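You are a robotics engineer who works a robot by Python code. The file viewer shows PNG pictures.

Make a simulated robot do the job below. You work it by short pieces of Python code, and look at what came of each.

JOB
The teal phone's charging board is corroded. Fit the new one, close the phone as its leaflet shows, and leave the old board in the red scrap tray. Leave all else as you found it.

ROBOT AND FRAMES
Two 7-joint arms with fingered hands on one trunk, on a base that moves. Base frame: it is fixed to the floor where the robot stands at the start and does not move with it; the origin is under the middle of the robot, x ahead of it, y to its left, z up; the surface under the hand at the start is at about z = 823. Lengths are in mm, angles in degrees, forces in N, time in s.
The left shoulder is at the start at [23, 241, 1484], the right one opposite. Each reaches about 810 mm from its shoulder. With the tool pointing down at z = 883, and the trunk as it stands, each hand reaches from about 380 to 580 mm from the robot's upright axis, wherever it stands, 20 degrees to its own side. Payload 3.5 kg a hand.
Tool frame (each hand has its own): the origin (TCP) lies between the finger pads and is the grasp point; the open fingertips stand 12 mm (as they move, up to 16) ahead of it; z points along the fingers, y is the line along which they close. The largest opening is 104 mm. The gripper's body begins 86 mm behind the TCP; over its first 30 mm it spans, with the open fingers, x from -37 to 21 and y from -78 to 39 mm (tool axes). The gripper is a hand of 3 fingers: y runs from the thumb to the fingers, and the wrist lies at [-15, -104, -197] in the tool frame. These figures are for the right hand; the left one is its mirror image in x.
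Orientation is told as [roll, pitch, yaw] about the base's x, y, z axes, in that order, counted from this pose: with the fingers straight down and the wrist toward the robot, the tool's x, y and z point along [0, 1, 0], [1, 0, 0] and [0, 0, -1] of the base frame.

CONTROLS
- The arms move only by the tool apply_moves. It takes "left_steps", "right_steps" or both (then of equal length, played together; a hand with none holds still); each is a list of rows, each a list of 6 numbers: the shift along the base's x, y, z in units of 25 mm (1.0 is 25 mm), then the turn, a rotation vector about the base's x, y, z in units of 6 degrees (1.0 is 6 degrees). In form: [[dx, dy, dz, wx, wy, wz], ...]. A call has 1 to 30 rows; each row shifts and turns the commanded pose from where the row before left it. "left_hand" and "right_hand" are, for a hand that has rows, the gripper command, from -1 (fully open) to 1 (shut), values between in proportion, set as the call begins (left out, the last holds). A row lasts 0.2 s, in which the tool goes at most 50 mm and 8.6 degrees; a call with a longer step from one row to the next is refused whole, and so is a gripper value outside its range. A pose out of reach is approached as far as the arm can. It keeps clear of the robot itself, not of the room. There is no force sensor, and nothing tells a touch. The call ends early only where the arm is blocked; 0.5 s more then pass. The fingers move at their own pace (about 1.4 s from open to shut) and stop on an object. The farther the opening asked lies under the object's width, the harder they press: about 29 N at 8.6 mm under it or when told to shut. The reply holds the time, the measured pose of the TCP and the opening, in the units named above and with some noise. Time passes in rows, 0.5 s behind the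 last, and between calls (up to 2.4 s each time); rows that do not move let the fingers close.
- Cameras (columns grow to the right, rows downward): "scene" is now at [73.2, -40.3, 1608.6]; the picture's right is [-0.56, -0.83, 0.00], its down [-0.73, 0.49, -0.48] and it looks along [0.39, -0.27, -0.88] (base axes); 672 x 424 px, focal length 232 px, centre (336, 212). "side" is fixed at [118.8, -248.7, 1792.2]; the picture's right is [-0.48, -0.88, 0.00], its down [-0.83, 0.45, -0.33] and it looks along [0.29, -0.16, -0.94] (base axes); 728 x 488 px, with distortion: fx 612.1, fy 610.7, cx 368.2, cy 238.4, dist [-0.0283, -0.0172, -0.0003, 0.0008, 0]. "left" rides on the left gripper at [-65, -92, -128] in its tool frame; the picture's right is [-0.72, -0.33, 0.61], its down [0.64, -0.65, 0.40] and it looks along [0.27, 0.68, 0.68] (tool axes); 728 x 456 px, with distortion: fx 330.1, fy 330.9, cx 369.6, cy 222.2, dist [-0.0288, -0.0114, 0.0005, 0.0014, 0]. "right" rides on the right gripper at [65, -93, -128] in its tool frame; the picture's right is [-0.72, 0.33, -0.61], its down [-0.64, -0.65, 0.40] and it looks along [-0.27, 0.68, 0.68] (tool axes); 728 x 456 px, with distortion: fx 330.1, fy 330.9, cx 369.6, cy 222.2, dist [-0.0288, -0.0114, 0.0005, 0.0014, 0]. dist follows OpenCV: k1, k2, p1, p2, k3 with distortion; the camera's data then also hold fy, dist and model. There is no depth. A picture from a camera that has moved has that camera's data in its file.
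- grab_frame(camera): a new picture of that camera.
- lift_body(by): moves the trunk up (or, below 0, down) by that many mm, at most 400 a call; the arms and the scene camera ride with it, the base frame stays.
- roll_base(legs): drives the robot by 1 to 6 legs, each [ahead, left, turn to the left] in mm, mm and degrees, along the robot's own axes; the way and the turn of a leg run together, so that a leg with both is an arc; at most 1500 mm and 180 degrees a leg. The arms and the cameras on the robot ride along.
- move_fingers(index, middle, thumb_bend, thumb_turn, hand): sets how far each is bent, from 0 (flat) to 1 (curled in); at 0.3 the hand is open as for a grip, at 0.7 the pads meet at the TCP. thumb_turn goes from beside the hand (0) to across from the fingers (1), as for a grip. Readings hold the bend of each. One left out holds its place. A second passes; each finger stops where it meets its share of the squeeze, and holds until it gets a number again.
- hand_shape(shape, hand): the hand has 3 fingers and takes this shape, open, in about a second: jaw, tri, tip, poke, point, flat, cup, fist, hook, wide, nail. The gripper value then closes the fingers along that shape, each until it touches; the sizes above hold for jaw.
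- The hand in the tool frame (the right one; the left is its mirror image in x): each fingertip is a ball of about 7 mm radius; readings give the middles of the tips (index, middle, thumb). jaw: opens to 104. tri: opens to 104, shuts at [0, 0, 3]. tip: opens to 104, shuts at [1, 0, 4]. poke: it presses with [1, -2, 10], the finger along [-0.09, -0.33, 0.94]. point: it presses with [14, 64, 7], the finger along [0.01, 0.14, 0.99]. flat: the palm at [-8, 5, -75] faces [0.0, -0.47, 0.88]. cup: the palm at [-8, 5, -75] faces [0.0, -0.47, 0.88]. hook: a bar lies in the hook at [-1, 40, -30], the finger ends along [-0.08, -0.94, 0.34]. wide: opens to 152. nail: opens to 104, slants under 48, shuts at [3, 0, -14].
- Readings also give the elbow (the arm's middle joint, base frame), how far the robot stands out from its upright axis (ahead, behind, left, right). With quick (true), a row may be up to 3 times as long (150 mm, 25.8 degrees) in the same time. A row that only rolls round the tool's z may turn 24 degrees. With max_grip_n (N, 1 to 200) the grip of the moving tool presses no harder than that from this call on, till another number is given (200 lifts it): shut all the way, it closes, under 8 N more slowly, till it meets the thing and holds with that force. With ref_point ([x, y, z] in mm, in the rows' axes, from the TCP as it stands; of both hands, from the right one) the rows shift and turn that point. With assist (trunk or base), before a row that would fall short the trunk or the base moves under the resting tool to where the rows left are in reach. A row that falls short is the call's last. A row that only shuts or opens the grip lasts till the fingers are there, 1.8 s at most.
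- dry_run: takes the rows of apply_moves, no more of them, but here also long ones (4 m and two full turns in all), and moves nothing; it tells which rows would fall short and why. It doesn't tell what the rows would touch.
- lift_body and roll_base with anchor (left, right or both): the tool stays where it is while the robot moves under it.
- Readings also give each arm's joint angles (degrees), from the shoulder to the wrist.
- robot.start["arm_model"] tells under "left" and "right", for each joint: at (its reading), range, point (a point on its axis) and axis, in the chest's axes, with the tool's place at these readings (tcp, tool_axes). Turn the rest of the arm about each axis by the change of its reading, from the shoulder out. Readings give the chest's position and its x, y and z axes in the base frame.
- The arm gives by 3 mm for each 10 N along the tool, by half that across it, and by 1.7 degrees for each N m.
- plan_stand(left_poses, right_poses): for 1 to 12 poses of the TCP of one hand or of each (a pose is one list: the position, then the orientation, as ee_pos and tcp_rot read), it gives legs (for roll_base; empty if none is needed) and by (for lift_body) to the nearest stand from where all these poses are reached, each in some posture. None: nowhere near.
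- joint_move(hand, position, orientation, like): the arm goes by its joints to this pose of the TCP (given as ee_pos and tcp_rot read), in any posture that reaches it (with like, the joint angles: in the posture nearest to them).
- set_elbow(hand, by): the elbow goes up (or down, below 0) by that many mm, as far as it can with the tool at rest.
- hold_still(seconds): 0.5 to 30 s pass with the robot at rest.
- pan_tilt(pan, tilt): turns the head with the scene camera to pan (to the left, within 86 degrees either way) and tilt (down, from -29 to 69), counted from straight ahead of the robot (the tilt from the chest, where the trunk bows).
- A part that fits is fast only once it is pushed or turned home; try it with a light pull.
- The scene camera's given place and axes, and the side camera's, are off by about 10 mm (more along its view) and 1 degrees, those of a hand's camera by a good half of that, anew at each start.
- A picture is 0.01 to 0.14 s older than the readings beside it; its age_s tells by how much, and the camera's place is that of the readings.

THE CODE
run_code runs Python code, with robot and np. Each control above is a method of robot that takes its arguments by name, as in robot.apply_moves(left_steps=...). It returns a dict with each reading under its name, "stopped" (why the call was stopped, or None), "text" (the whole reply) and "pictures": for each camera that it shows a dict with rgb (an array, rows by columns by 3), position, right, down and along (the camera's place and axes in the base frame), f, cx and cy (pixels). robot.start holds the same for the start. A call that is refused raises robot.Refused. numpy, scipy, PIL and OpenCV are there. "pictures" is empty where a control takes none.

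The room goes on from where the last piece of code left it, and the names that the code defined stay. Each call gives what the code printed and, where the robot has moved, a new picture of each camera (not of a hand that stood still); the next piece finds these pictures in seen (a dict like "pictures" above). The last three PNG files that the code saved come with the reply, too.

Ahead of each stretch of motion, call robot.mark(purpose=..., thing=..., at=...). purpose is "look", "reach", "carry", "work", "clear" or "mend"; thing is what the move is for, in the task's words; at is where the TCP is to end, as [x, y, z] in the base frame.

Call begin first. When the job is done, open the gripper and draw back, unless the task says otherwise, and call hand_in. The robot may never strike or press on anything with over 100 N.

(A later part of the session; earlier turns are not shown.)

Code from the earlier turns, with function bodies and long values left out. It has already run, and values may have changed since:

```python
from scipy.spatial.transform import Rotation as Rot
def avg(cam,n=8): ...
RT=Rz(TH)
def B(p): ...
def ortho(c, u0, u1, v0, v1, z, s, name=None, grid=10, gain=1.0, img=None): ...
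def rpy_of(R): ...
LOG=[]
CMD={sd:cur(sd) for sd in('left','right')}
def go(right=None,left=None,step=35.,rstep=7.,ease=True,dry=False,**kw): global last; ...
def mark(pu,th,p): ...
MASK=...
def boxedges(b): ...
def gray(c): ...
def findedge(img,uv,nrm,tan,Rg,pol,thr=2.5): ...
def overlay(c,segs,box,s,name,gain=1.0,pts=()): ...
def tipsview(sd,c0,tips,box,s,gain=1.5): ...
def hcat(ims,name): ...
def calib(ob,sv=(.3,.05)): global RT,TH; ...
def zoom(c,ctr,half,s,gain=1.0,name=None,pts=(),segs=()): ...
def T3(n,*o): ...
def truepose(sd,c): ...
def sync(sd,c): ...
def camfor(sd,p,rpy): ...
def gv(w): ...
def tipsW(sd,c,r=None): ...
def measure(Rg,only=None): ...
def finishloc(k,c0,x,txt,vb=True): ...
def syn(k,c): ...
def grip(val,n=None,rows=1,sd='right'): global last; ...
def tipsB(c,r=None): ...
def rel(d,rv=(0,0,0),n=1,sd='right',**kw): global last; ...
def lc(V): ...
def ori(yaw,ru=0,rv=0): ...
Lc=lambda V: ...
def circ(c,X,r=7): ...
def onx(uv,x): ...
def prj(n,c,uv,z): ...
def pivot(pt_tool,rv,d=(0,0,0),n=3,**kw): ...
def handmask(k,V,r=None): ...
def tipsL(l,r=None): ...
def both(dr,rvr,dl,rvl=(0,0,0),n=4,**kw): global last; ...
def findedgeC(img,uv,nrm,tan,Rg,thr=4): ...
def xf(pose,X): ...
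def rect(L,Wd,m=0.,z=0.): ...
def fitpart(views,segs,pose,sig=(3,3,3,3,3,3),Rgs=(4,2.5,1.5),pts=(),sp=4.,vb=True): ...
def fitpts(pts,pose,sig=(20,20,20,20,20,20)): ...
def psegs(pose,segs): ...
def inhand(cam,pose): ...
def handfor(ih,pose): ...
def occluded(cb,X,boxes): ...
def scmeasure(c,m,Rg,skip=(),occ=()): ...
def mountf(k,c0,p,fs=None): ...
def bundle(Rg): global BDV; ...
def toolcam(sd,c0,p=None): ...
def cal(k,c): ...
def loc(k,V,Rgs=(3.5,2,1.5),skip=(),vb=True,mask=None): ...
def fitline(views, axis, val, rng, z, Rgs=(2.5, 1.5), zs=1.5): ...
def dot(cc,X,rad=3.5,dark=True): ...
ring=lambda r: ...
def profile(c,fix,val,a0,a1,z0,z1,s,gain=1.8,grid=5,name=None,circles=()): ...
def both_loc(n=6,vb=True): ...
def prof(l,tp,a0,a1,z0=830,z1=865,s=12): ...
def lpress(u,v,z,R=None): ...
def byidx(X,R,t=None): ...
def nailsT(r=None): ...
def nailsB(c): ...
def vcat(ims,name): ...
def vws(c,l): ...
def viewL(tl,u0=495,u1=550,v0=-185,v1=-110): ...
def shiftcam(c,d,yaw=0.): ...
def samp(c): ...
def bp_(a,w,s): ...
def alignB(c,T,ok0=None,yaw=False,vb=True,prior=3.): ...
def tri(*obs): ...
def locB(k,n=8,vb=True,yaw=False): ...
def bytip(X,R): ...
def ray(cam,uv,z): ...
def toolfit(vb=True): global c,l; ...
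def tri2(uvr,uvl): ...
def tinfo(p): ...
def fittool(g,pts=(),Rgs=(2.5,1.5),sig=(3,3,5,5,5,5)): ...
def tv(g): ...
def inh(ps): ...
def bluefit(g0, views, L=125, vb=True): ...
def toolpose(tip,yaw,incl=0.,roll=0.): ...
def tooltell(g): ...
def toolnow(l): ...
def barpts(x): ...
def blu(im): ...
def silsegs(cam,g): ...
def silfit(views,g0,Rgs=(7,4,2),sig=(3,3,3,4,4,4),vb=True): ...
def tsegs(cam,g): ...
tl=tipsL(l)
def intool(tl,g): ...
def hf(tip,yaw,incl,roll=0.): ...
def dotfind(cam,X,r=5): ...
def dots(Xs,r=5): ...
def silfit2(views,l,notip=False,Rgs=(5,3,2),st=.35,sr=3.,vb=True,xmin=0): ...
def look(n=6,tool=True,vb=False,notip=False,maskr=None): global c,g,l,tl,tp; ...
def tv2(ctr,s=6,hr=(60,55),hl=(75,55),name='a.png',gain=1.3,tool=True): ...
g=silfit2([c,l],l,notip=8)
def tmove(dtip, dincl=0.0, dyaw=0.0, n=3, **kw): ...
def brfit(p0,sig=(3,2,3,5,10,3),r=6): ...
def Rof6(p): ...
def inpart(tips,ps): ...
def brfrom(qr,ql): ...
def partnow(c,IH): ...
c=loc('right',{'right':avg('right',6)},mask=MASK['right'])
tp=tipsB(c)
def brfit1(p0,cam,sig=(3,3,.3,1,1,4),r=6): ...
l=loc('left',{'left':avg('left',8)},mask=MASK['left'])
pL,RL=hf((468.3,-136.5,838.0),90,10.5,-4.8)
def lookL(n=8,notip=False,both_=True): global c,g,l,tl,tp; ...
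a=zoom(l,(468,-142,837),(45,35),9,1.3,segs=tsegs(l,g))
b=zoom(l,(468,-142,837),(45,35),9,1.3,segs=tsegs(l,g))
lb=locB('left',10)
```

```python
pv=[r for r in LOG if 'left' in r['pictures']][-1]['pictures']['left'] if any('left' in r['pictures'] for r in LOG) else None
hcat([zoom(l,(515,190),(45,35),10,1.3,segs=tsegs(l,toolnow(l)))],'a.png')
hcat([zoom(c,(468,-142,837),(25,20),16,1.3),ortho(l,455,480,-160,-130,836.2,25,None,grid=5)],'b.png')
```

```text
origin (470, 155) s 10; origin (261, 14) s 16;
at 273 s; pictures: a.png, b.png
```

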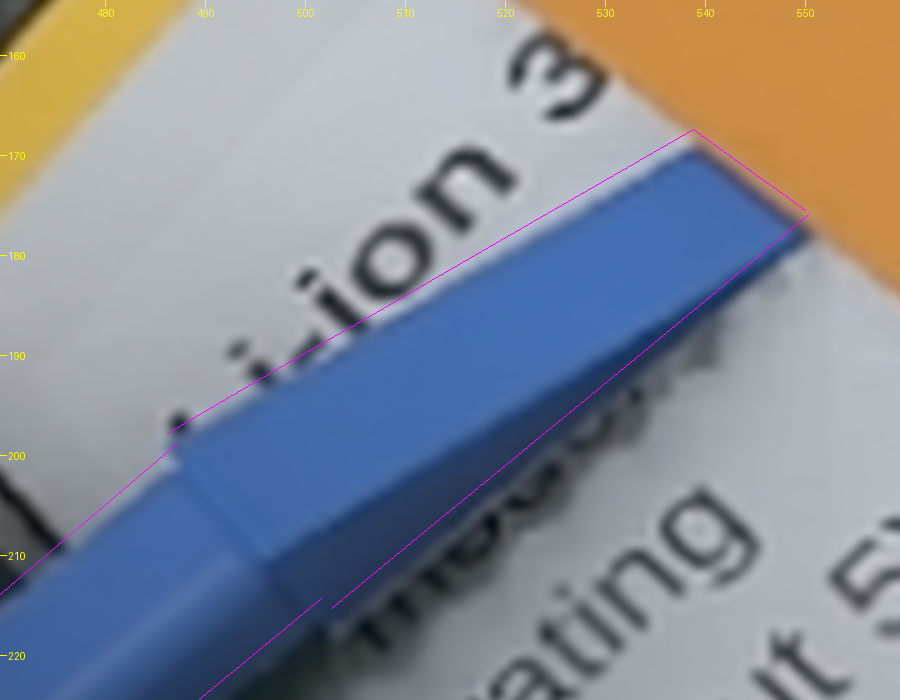

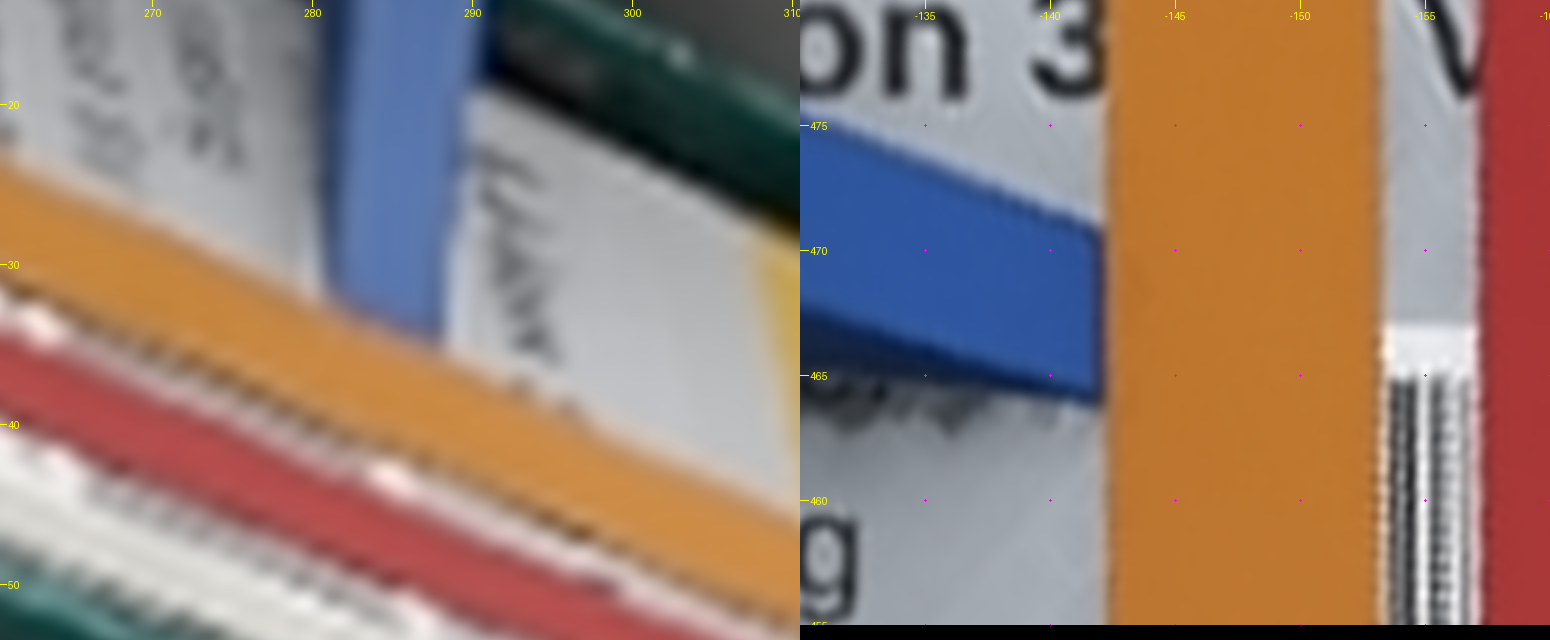

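```python
rel((0,-2.5,0),n=2,sd='left')
lookL(notip=6)
hcat([zoom(l,(515,190),(45,35),10,1.3,segs=tsegs(l,toolnow(l))),ortho(l,410,525,-185,-125,836.4,6,None,grid=5)],'a.png')
```

```text
left t 274.2 bench [473.01 -51.56 856.4 ] [11.7  -2.8  -0.88] w 2.1 tips [[-6.3, 5.5, 3.8], [11.2, 6.1, 4.3], [1.2, -11.5, 2.9]] bend [0.7, 0.7, 0.66, 1.0] stop None []
L [472.18 -51.43 858.51] -cmd [ 1.31  3.55 -0.97] model: tool tip [ 470.03 -142.96  833.78] yaw 90.5 incl 10.5 roll -4.6
sil n [16, 55] med 0.36 x [-0.16 -0.33  0.07 -0.18 -1.28 -1.72] tool tip [ 467.03 -143.29  836.21] yaw 88.9 incl 9.1 roll -5.1
origin (470, 155) s 10;
at 274 s; pictures: scene, side, a.png
```

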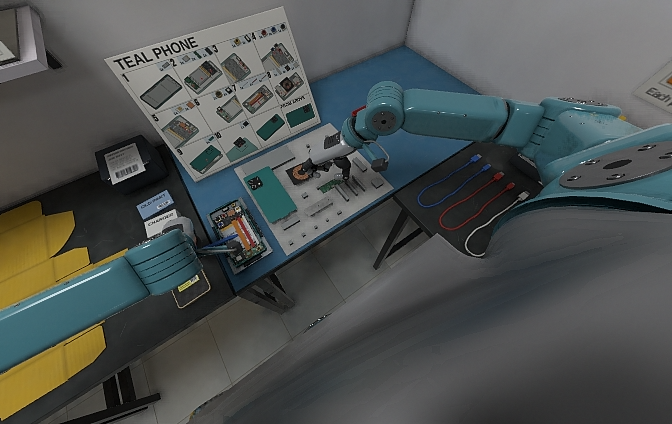

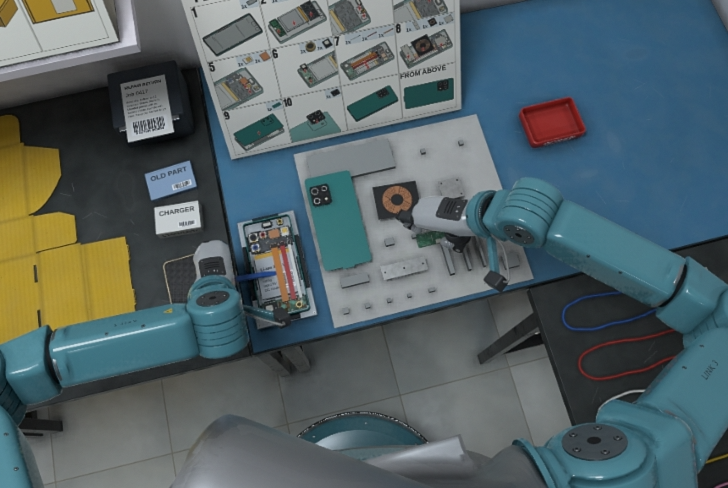

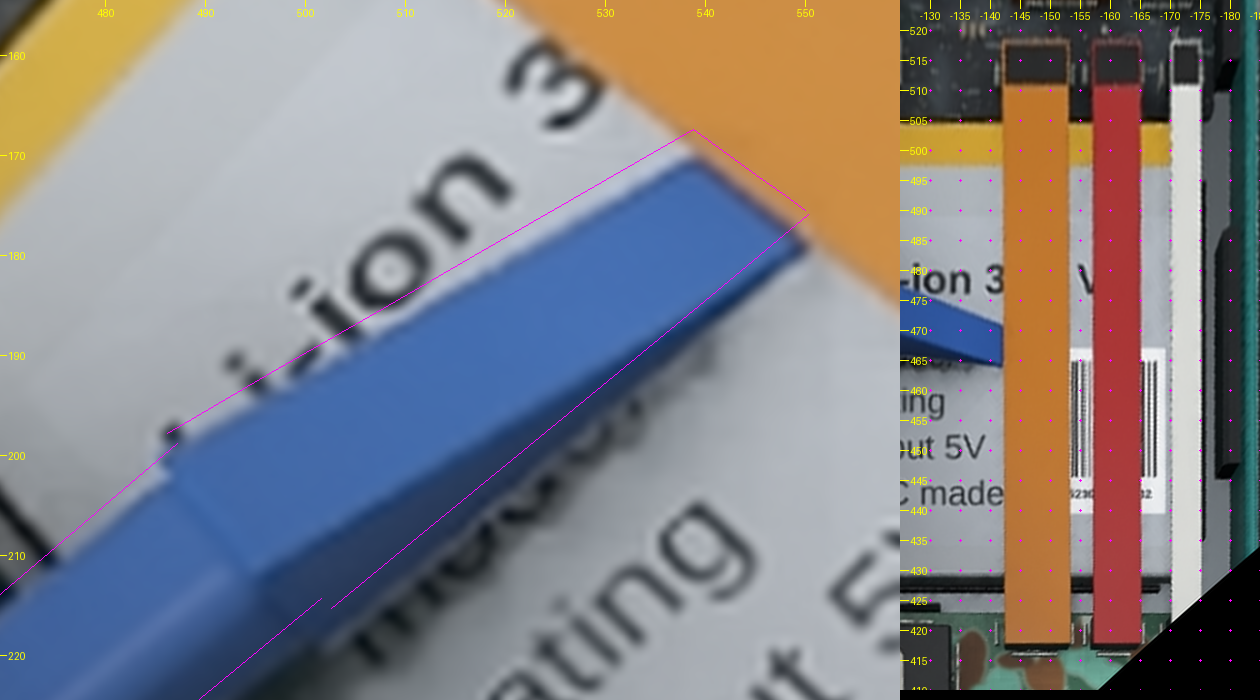

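```python
mark('work','orange flex cable',(552,-60,870))
p,R=CMD['left']; p=B(p); R=RT.T@R
pL,RL=hf((508,-136,841.5),60,16,-16.8); print(pL,rpy_of(RL))
go(left=[(p+[0,7,1.5],R),(p+[4,9,8],R),(pL,RL)],step=14,rstep=6)
lookL(); lb=locB('left',8); print('shift',l['tcp']-lb['tcp'])
tv2((508,-140,837),hr=(40,35),hl=(60,50),s=8)
```

```text
[556.35 -61.2  874.08] [ 17.18   9.   -28.22]
left t 276.5 bench [557.75 -59.86 874.8 ] [ 17.2    9.   -27.88] w 2.1 tips [[-6.3, 5.5, 3.8], [11.2, 6.1, 4.3], [1.2, -11.5, 2.9]] bend [0.7, 0.7, 0.66, 1.0] stop None []
L [557.01 -60.32 875.06] -cmd [0.66 0.89 0.98] model: tool tip [ 508.85 -135.19  842.38] yaw 60.1 incl 16.1 roll -16.2
sil n [40, 63] med 0.32 x [-0.12 -0.27 -0.13  0.76 -0.62 -0.55] tool tip [ 508.01 -134.99  843.55] yaw 59.8 incl 15.3 roll -15.6
batt fit d [ 0.08 -0.08  0.24  0.  ] rms 0.21 used 0.67
left TCP [556.67 -60.03 875.51] [ 17.26   9.1  -28.03] -cmd [0.32 1.18 1.43]
shift [ 0.34 -0.29 -0.45]
origin (282, 14) s 8; origin (495, 113) s 8;
at 277 s; pictures: scene, left, side, a.png
```

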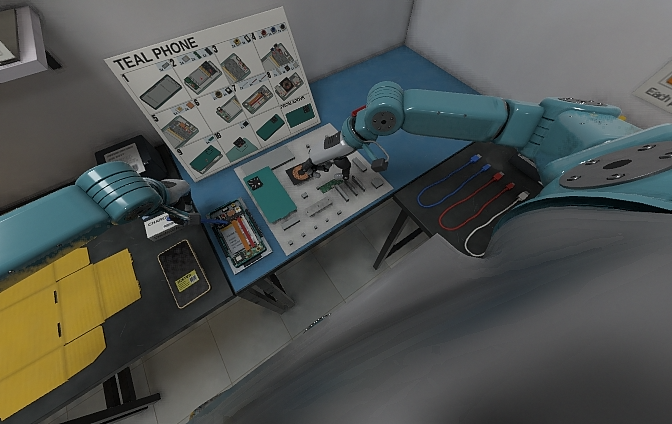

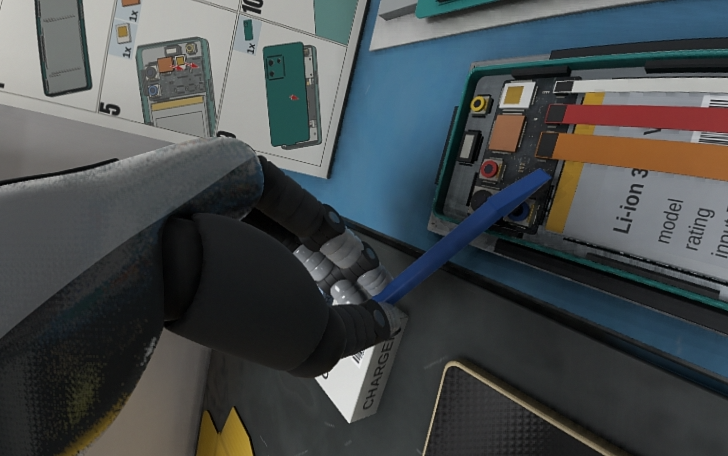

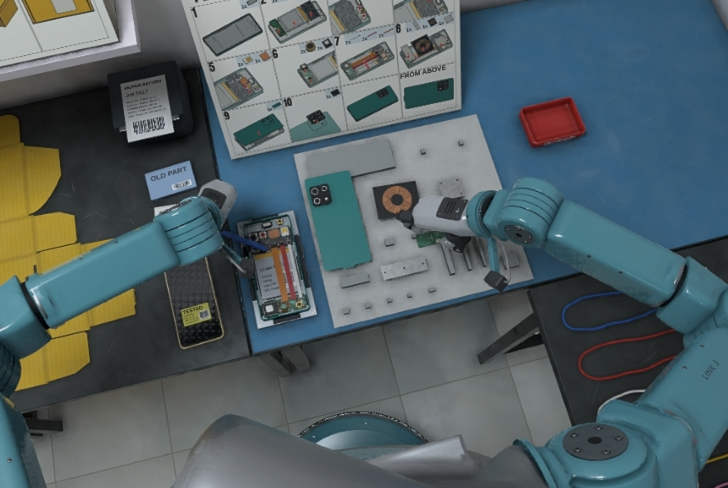

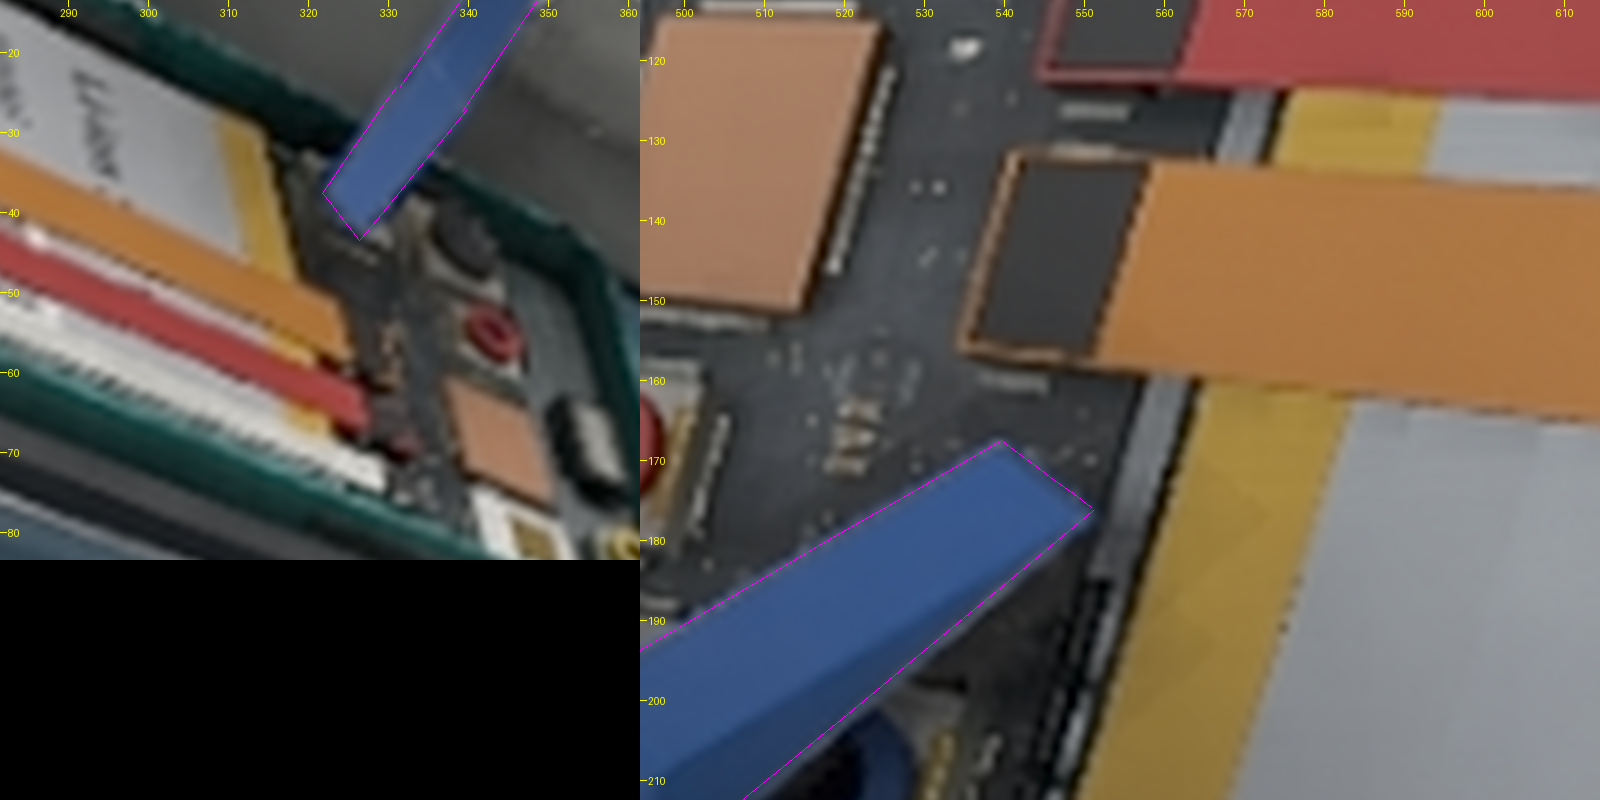

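```python
IHL=inhand(l,g); syn('left',l)
a=ortho(l,498,522,-178,-132,836.3,18,None,grid=2,gain=1.6); b=ortho(l,498,522,-178,-132,835.6,18,None,grid=2,gain=1.6); hcat([a,b],'a.png')
print(B(l['position']))
def corners(g): return xf(g,[(0,3.55,0),(0,-3.55,0)])
print(corners(g))
```

```text
[ 450.21 -115.51  983.87]
[[ 511.09 -136.48  842.6 ]
 [ 504.93 -133.5   844.51]]
at 277 s; pictures: a.png
```

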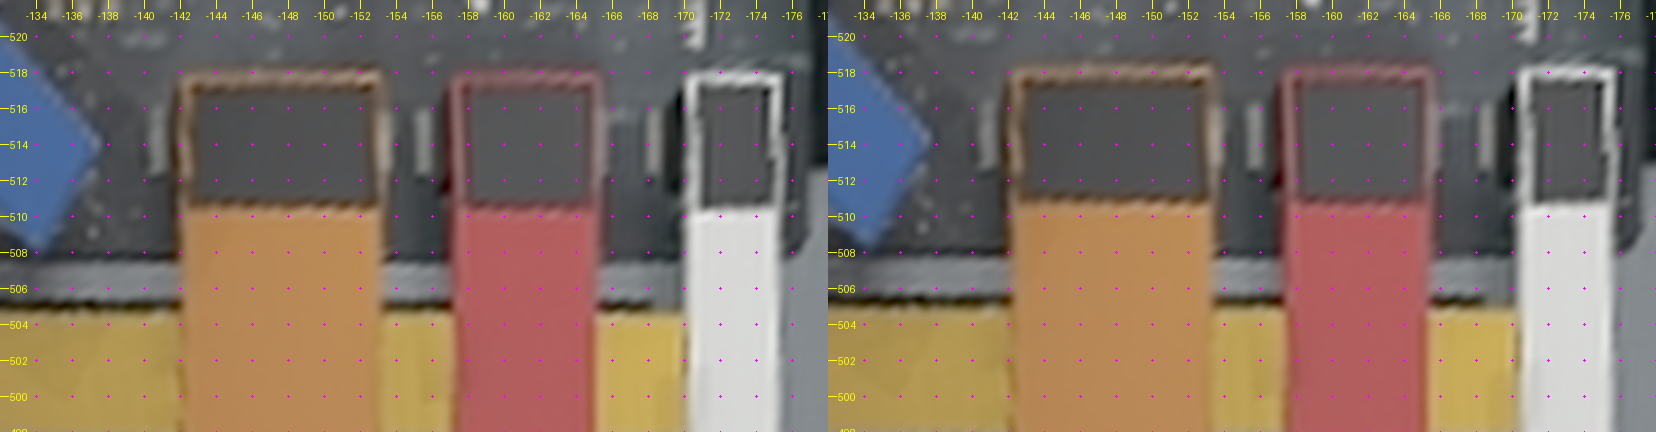

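```python
pL,RL=hf((506.6,-138.6,835.1),60,15.5,-18.5)
go(left=[(pL+[.3,.5,3],RL),(pL,RL)],step=4)
lookL(); print(corners(g))
tv2((508,-141,836),hr=(25,22),hl=(36,30),s=13)
```

```text
left t 277.5 bench [556.73 -64.99 866.3 ] [ 17.5   11.   -26.88] w 2.1 tips [[-6.3, 5.5, 3.8], [11.2, 6.1, 4.3], [1.2, -11.5, 2.9]] bend [0.7, 0.7, 0.66, 1.0] stop None []
L [556.05 -63.84 866.63] -cmd [ 0.53  0.07 -0.08] model: tool tip [ 507.55 -138.84  835.11] yaw 60.3 incl 15.4 roll -17.5
sil n [47, 55] med 0.34 x [ 0.04  0.11 -0.23  0.22  0.14  0.3 ] tool tip [ 508.01 -138.94  834.5 ] yaw 60.6 incl 15.7 roll -17.2
[[ 511.1  -140.34  833.44]
 [ 504.92 -137.54  835.55]]
origin (296, 28) s 13; origin (509, 136) s 13;
at 278 s; pictures: scene, left, side, a.png
```

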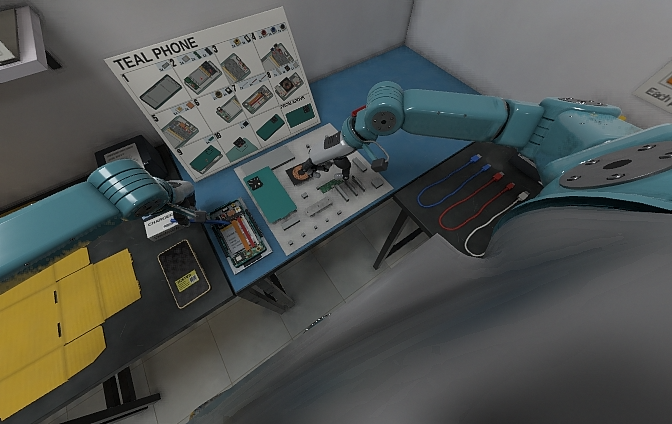

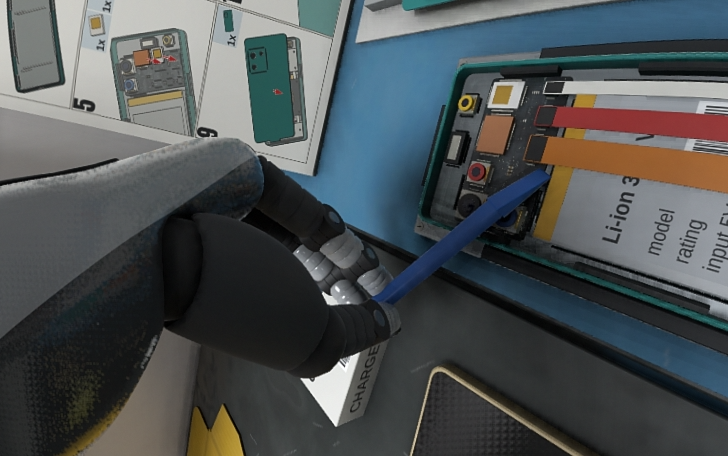

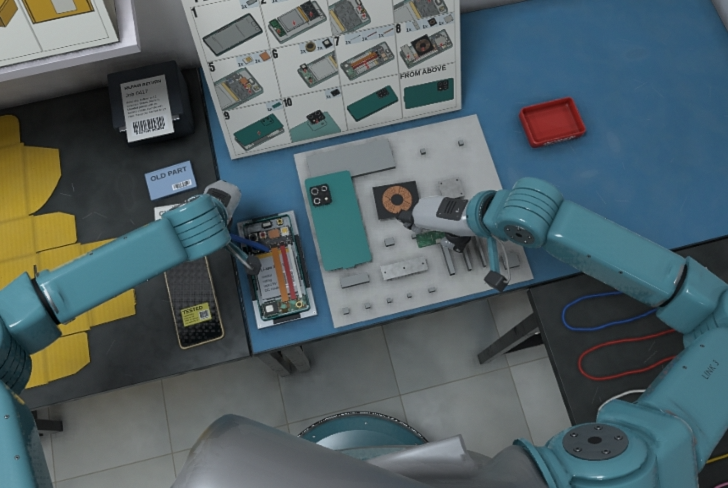

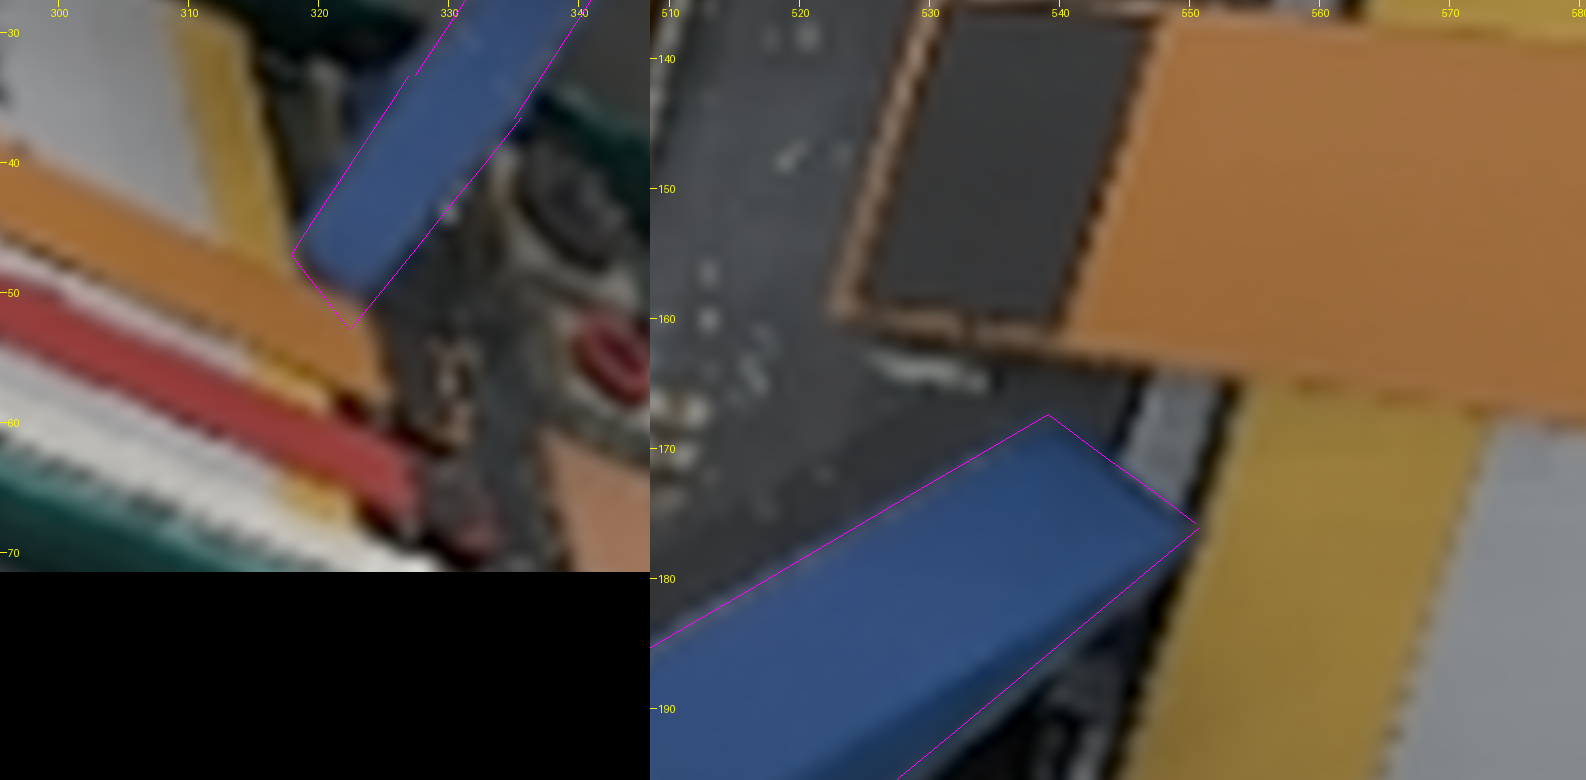

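```python
p,R=CMD['left']; p=B(p); R=RT.T@R
go(left=[(p+[0,0,2.2],R),(p+[-2.0,-.6,2.2],R),(p+[-2.0,-.6,.1],R)],step=2.2,ease=False)
lookL(); print(corners(g))
tv2((508,-141,836),hr=(25,22),hl=(36,30),s=13)
```

```text
left t 278.6 bench [554.8  -63.95 866.3 ] [ 17.5   11.   -26.88] w 2.1 tips [[-6.3, 5.5, 3.8], [11.2, 6.1, 4.3], [1.2, -11.5, 2.9]] bend [0.7, 0.7, 0.66, 1.0] stop None []
L [553.49 -64.69 865.8 ] -cmd [-0.03 -0.17 -1.01] model: tool tip [ 505.   -139.69  834.3 ] yaw 60.3 incl 15.4 roll -17.5
sil n [46, 60] med 0.34 x [ 0.02  0.08 -0.08  0.78 -1.07 -0.09] tool tip [ 505.18 -140.37  835.83] yaw 60.6 incl 14.4 roll -16.7
[[ 508.26 -141.8   834.81]
 [ 502.1  -138.93  836.85]]
origin (296, 28) s 13; origin (502, 137) s 13;
at 279 s; pictures: scene, side, a.png
```

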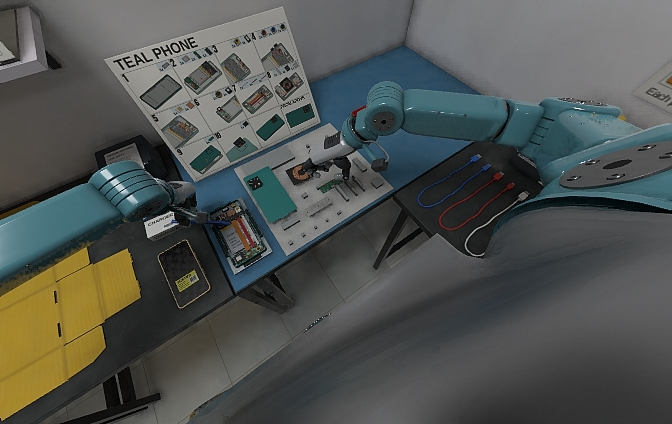

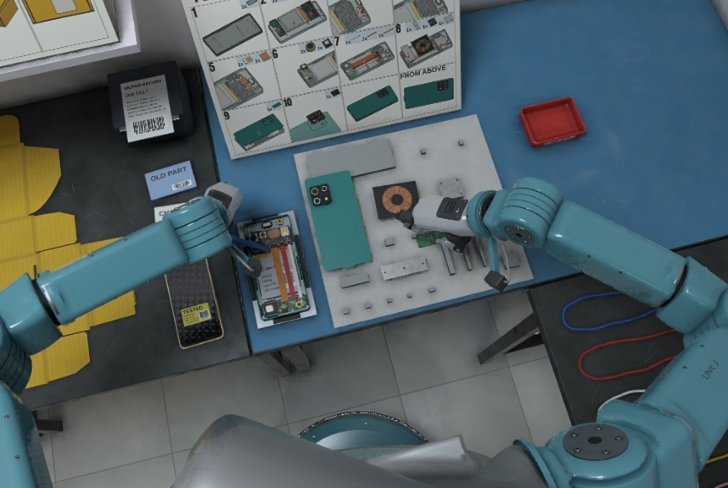

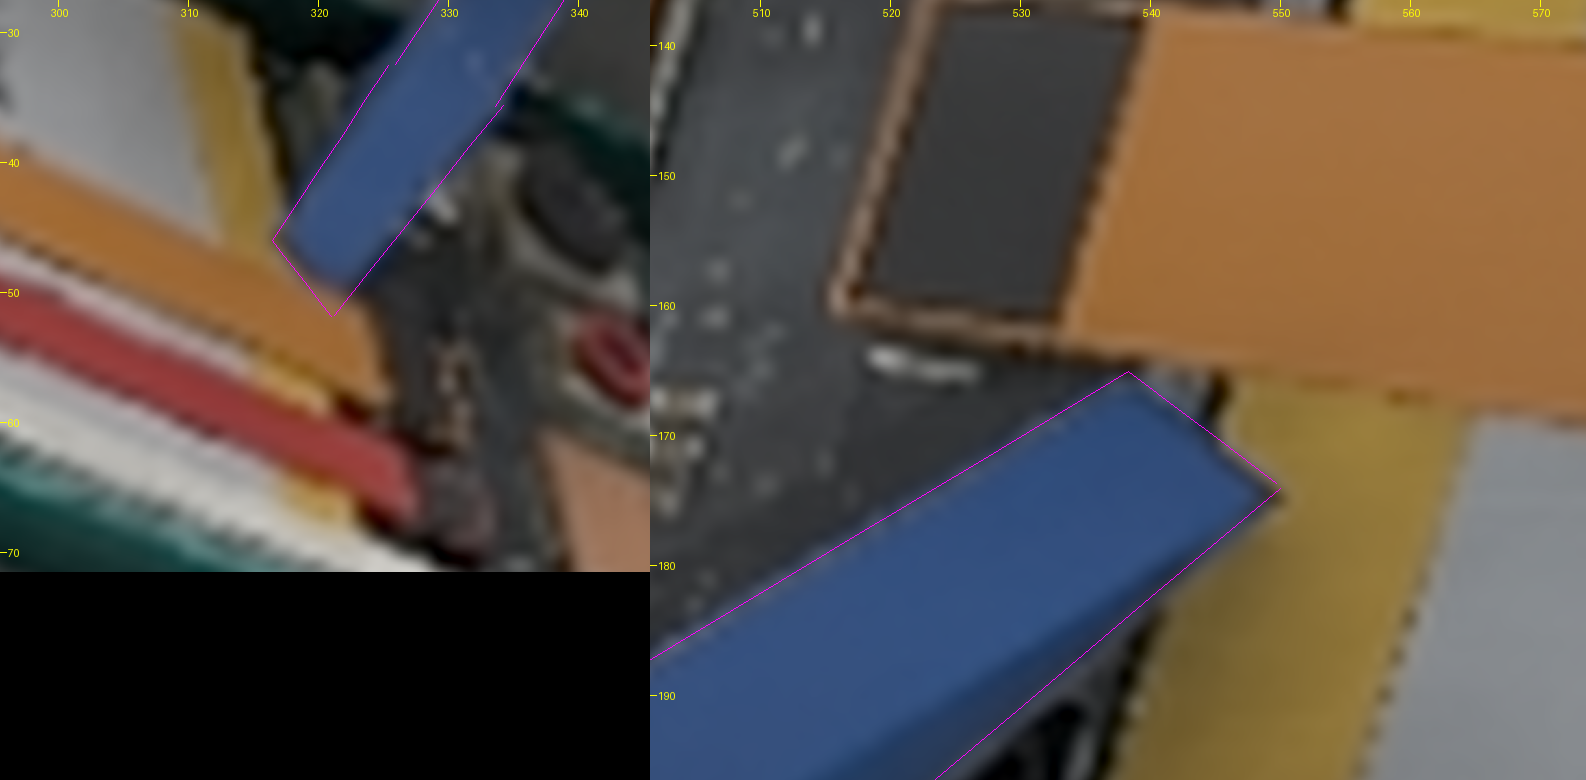

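```python
rel((1.2,-2.8,0),n=2,sd='left')
lookL(notip=5); print(corners(g))
tv2((508,-141,836),hr=(25,22),hl=(36,30),s=13)
```

```text
left t 279.2 bench [556.3  -67.28 864.9 ] [ 17.5   11.   -26.98] w 2.1 tips [[-6.3, 5.5, 3.8], [11.2, 6.1, 4.3], [1.2, -11.5, 2.9]] bend [0.7, 0.7, 0.66, 1.0] stop None []
L [555.07 -66.77 865.6 ] -cmd [ 0.35  0.55 -1.21] model: tool tip [ 506.5  -141.76  834.17] yaw 60.3 incl 15.4 roll -17.5
sil n [42, 56] med 0.30 x [ 0.35 -0.02 -0.06 -0.11 -0.95 -0.25] tool tip [ 506.15 -142.47  835.59] yaw 60.3 incl 14.4 roll -17.7
[[ 509.21 -143.9   834.51]
 [ 503.08 -141.05  836.67]]
origin (296, 28) s 13; origin (504, 142) s 13;
at 279 s; pictures: scene, side, a.png
```

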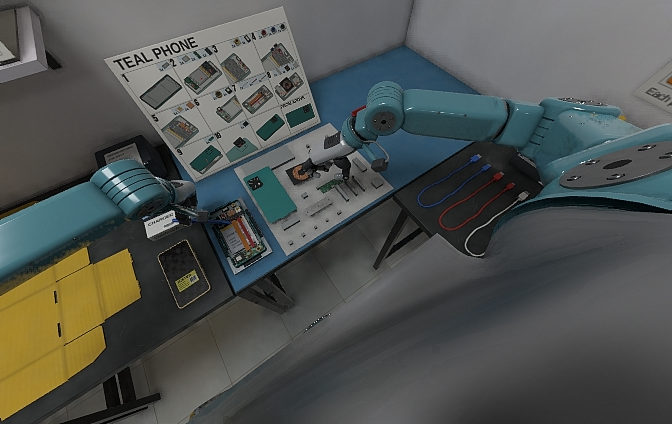

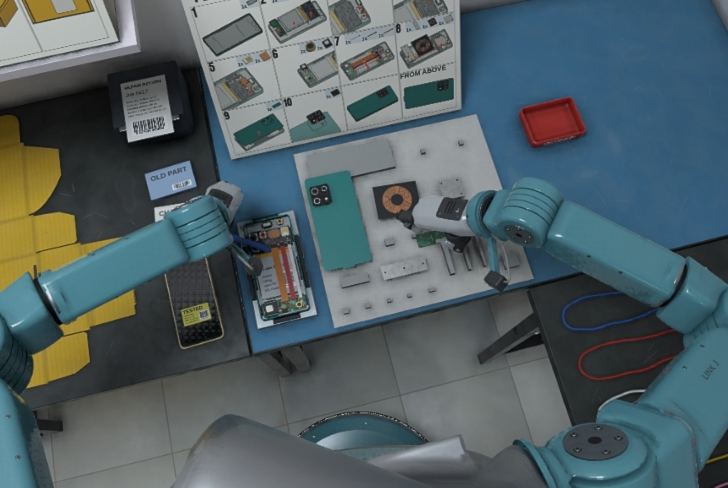

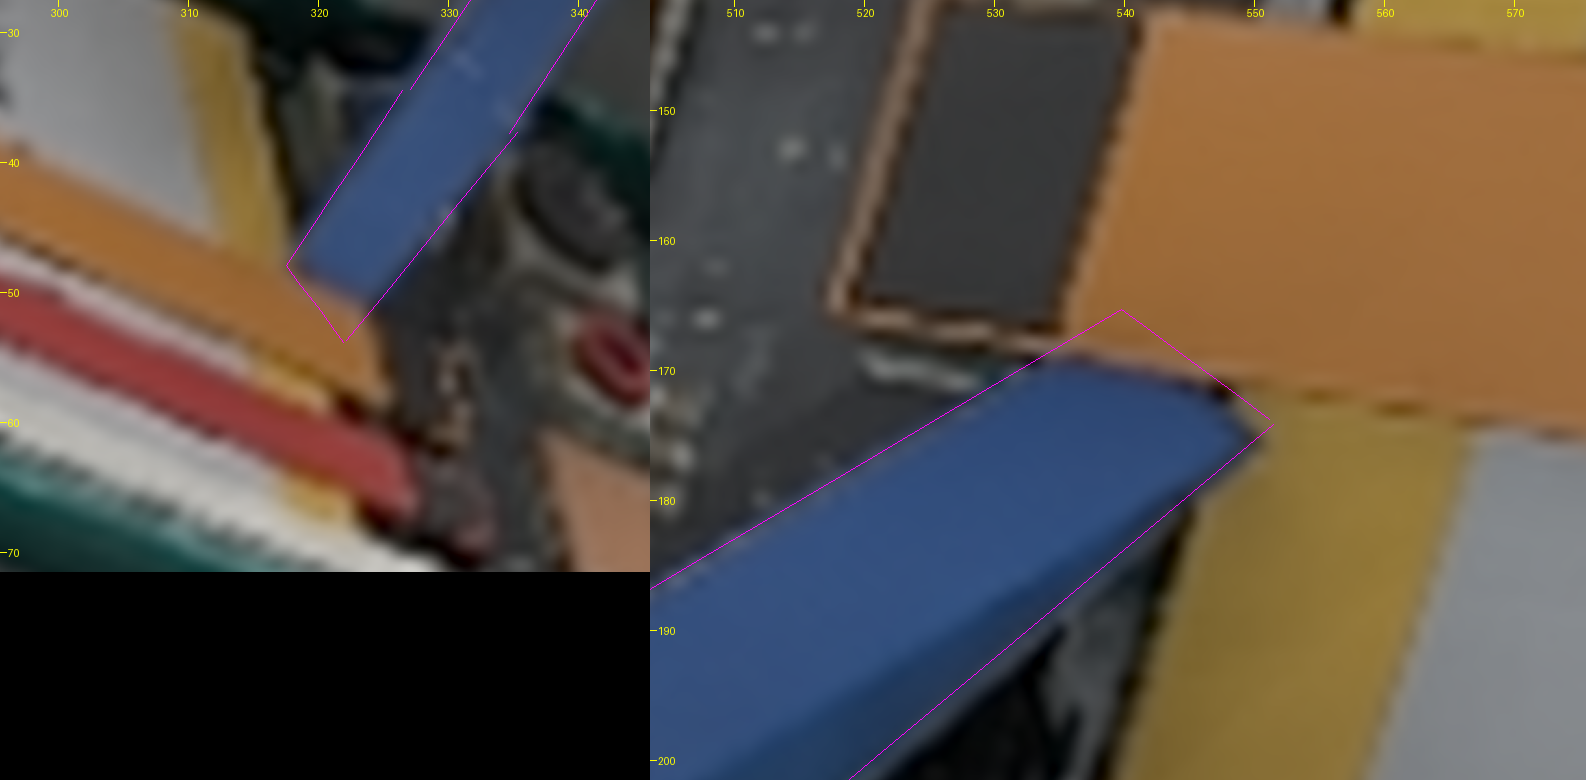

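```python
def tmove(dtip,dincl=0.,dyaw=0.,droll=0.,n=3,**kw):
    p,R=CMD['left']; p=B(p); R=RT.T@R; tip=p+R@IHL[0]; T=R@IHL[1]; ax=T[:,0]; a=np.cross([0,0,1.],ax); a/=np.linalg.norm(a)
    dR=Rot.from_rotvec([0,0,np.radians(dyaw)])*Rot.from_rotvec(np.radians(dincl)*a)*Rot.from_rotvec(np.radians(droll)*ax); Rn=dR.as_matrix()@R
    pn=tip+np.array(dtip)-Rn@IHL[0]; return rel(pn-p,np.degrees(dR.as_rotvec()),n,sd='left',**kw)
tmove((-.7,-1.5,.3),0,0,15,n=4)
lookL(notip=7); print(corners(g))
hcat([zoom(l,(508,-143,836),(45,40),10,1.3,segs=tsegs(l,g)),ortho(l,410,525,-185,-125,836.4,7,None,grid=5)],'a.png')
zoom(c,(468,-147,836),(70,40),9,1.3,'b.png')
```

```text
left t 280.5 bench [552.86 -69.53 867.  ] [ 17.5   -3.4  -31.18] w 2.1 tips [[-6.3, 5.5, 3.8], [11.2, 6.1, 4.3], [1.2, -11.5, 2.9]] bend [0.7, 0.7, 0.66, 1.0] stop None []
L [552.94 -68.32 866.66] -cmd [ 0.7  -0.2  -1.48] model: tool tip [ 506.02 -143.8   833.94] yaw 60.1 incl 15.5 roll -3.2
sil n [43, 53] med 0.33 x [ 0.38 -0.33  0.27 -0.96 -1.41 -0.3 ] tool tip [ 504.83 -144.41  836.38] yaw 59.9 incl 14.1 roll -4.2
[[ 507.93 -146.13  836.13]
 [ 501.74 -142.7   836.64]]
origin (493, 132) s 10; origin (217, -1) s 9;
at 280 s; pictures: scene, left, side, a.png, b.png
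```

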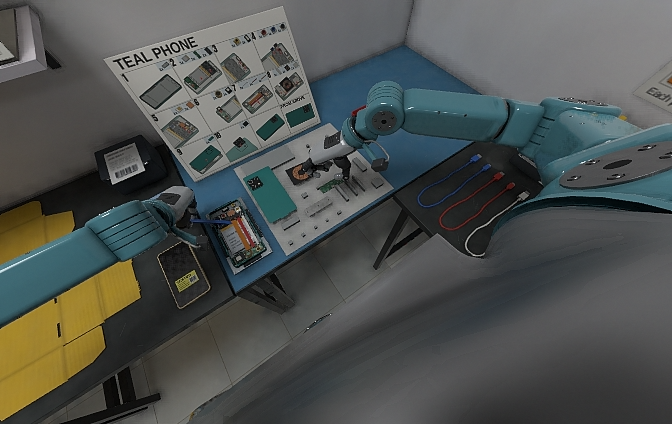

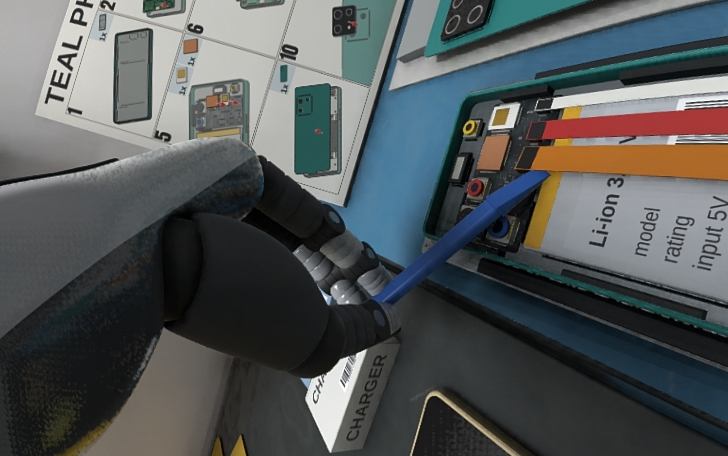

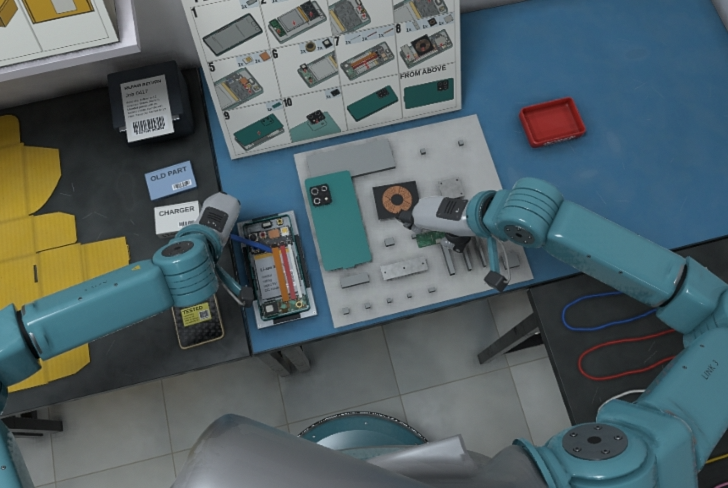

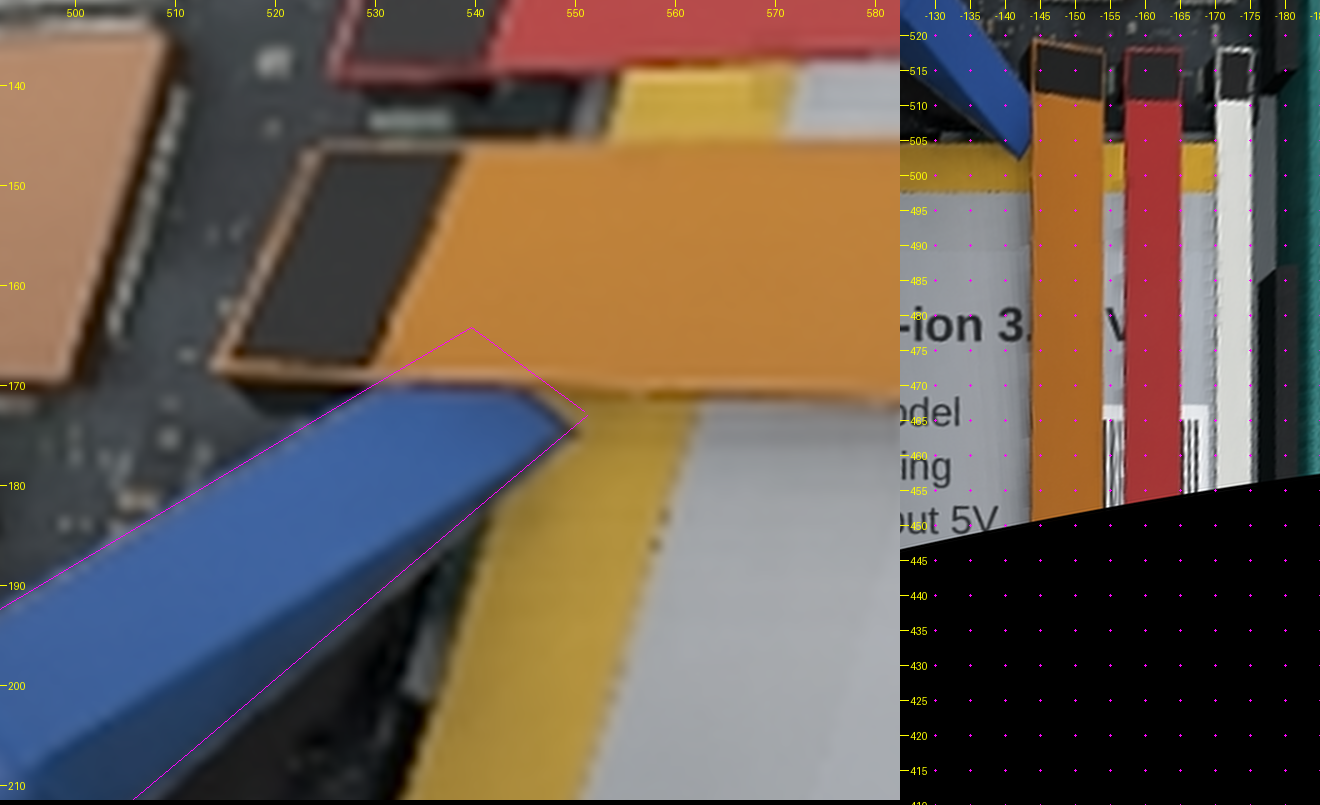

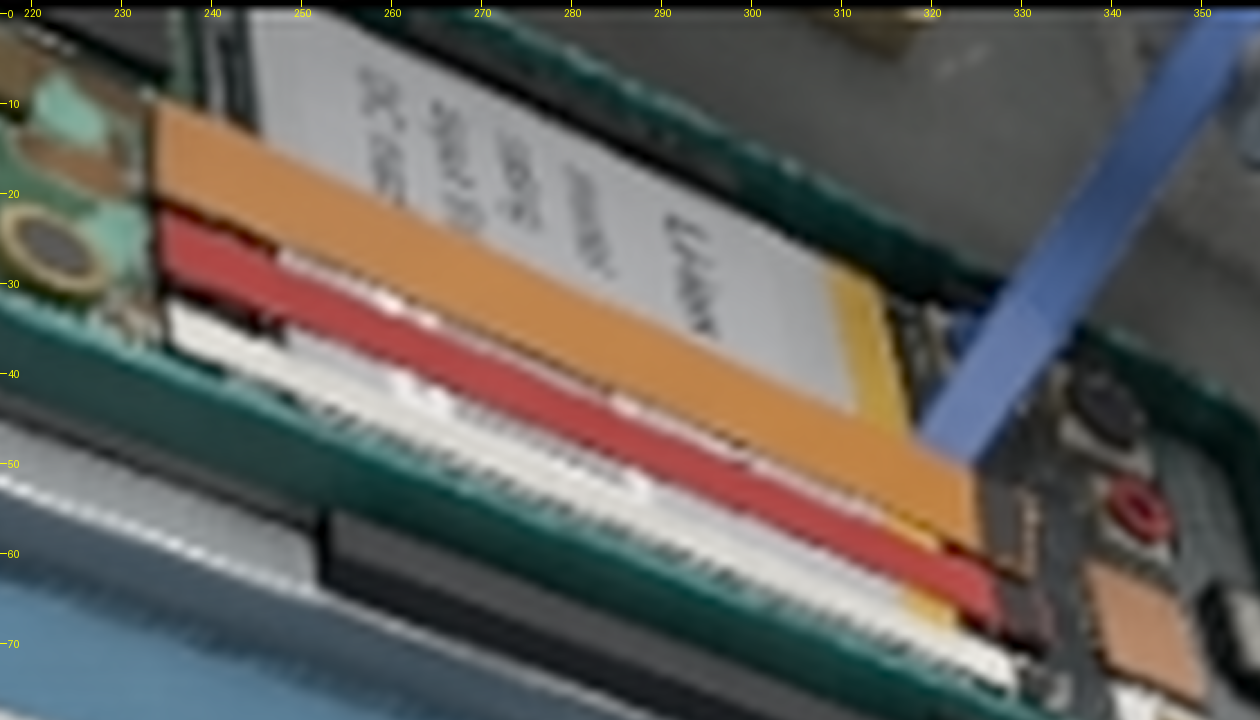

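```python
IHL=inhand(l,g); syn('left',l)
w=[hf((496,-145.8,836.3),70,12.8,-4.8),hf((481,-147,836.3),84,10.8,-4.8),hf((468.5,-147.8,836.3),90,9.5,-4.8)]
mark('work','orange flex cable',w[-1][0])
go(left=w,step=12,rstep=4)
lookL(notip=9)
hcat([zoom(l,(468,-146,836),(45,40),10,1.3,segs=tsegs(l,g)),ortho(l,410,525,-185,-125,837.4,7,None,grid=5)],'a.png')
zoom(c,(468,-147,836),(70,40),9,1.3,'b.png')
```

```text
left t 282.8 bench [472.31 -55.57 860.2 ] [13.   -3.1  -0.78] w 2.1 tips [[-6.3, 5.5, 3.8], [11.2, 6.1, 4.3], [-0.6, -12.5, 3.0]] bend [0.7, 0.7, 0.66, 1.0] stop None []
L [471.89 -56.06 860.55] -cmd [-0.16 -0.37  1.35] model: tool tip [ 468.35 -148.09  837.29] yaw 90.0 incl 9.7 roll -4.6
sil n [16, 53] med 0.37 x [ 0.25 -0.05  0.07  0.22  0.46  0.34] tool tip [ 468.82 -148.17  836.53] yaw 90.3 incl 10.2 roll -4.4
origin (499, 134) s 10; origin (217, -2) s 9;
at 283 s; pictures: scene, left, side, a.png, b.png
```

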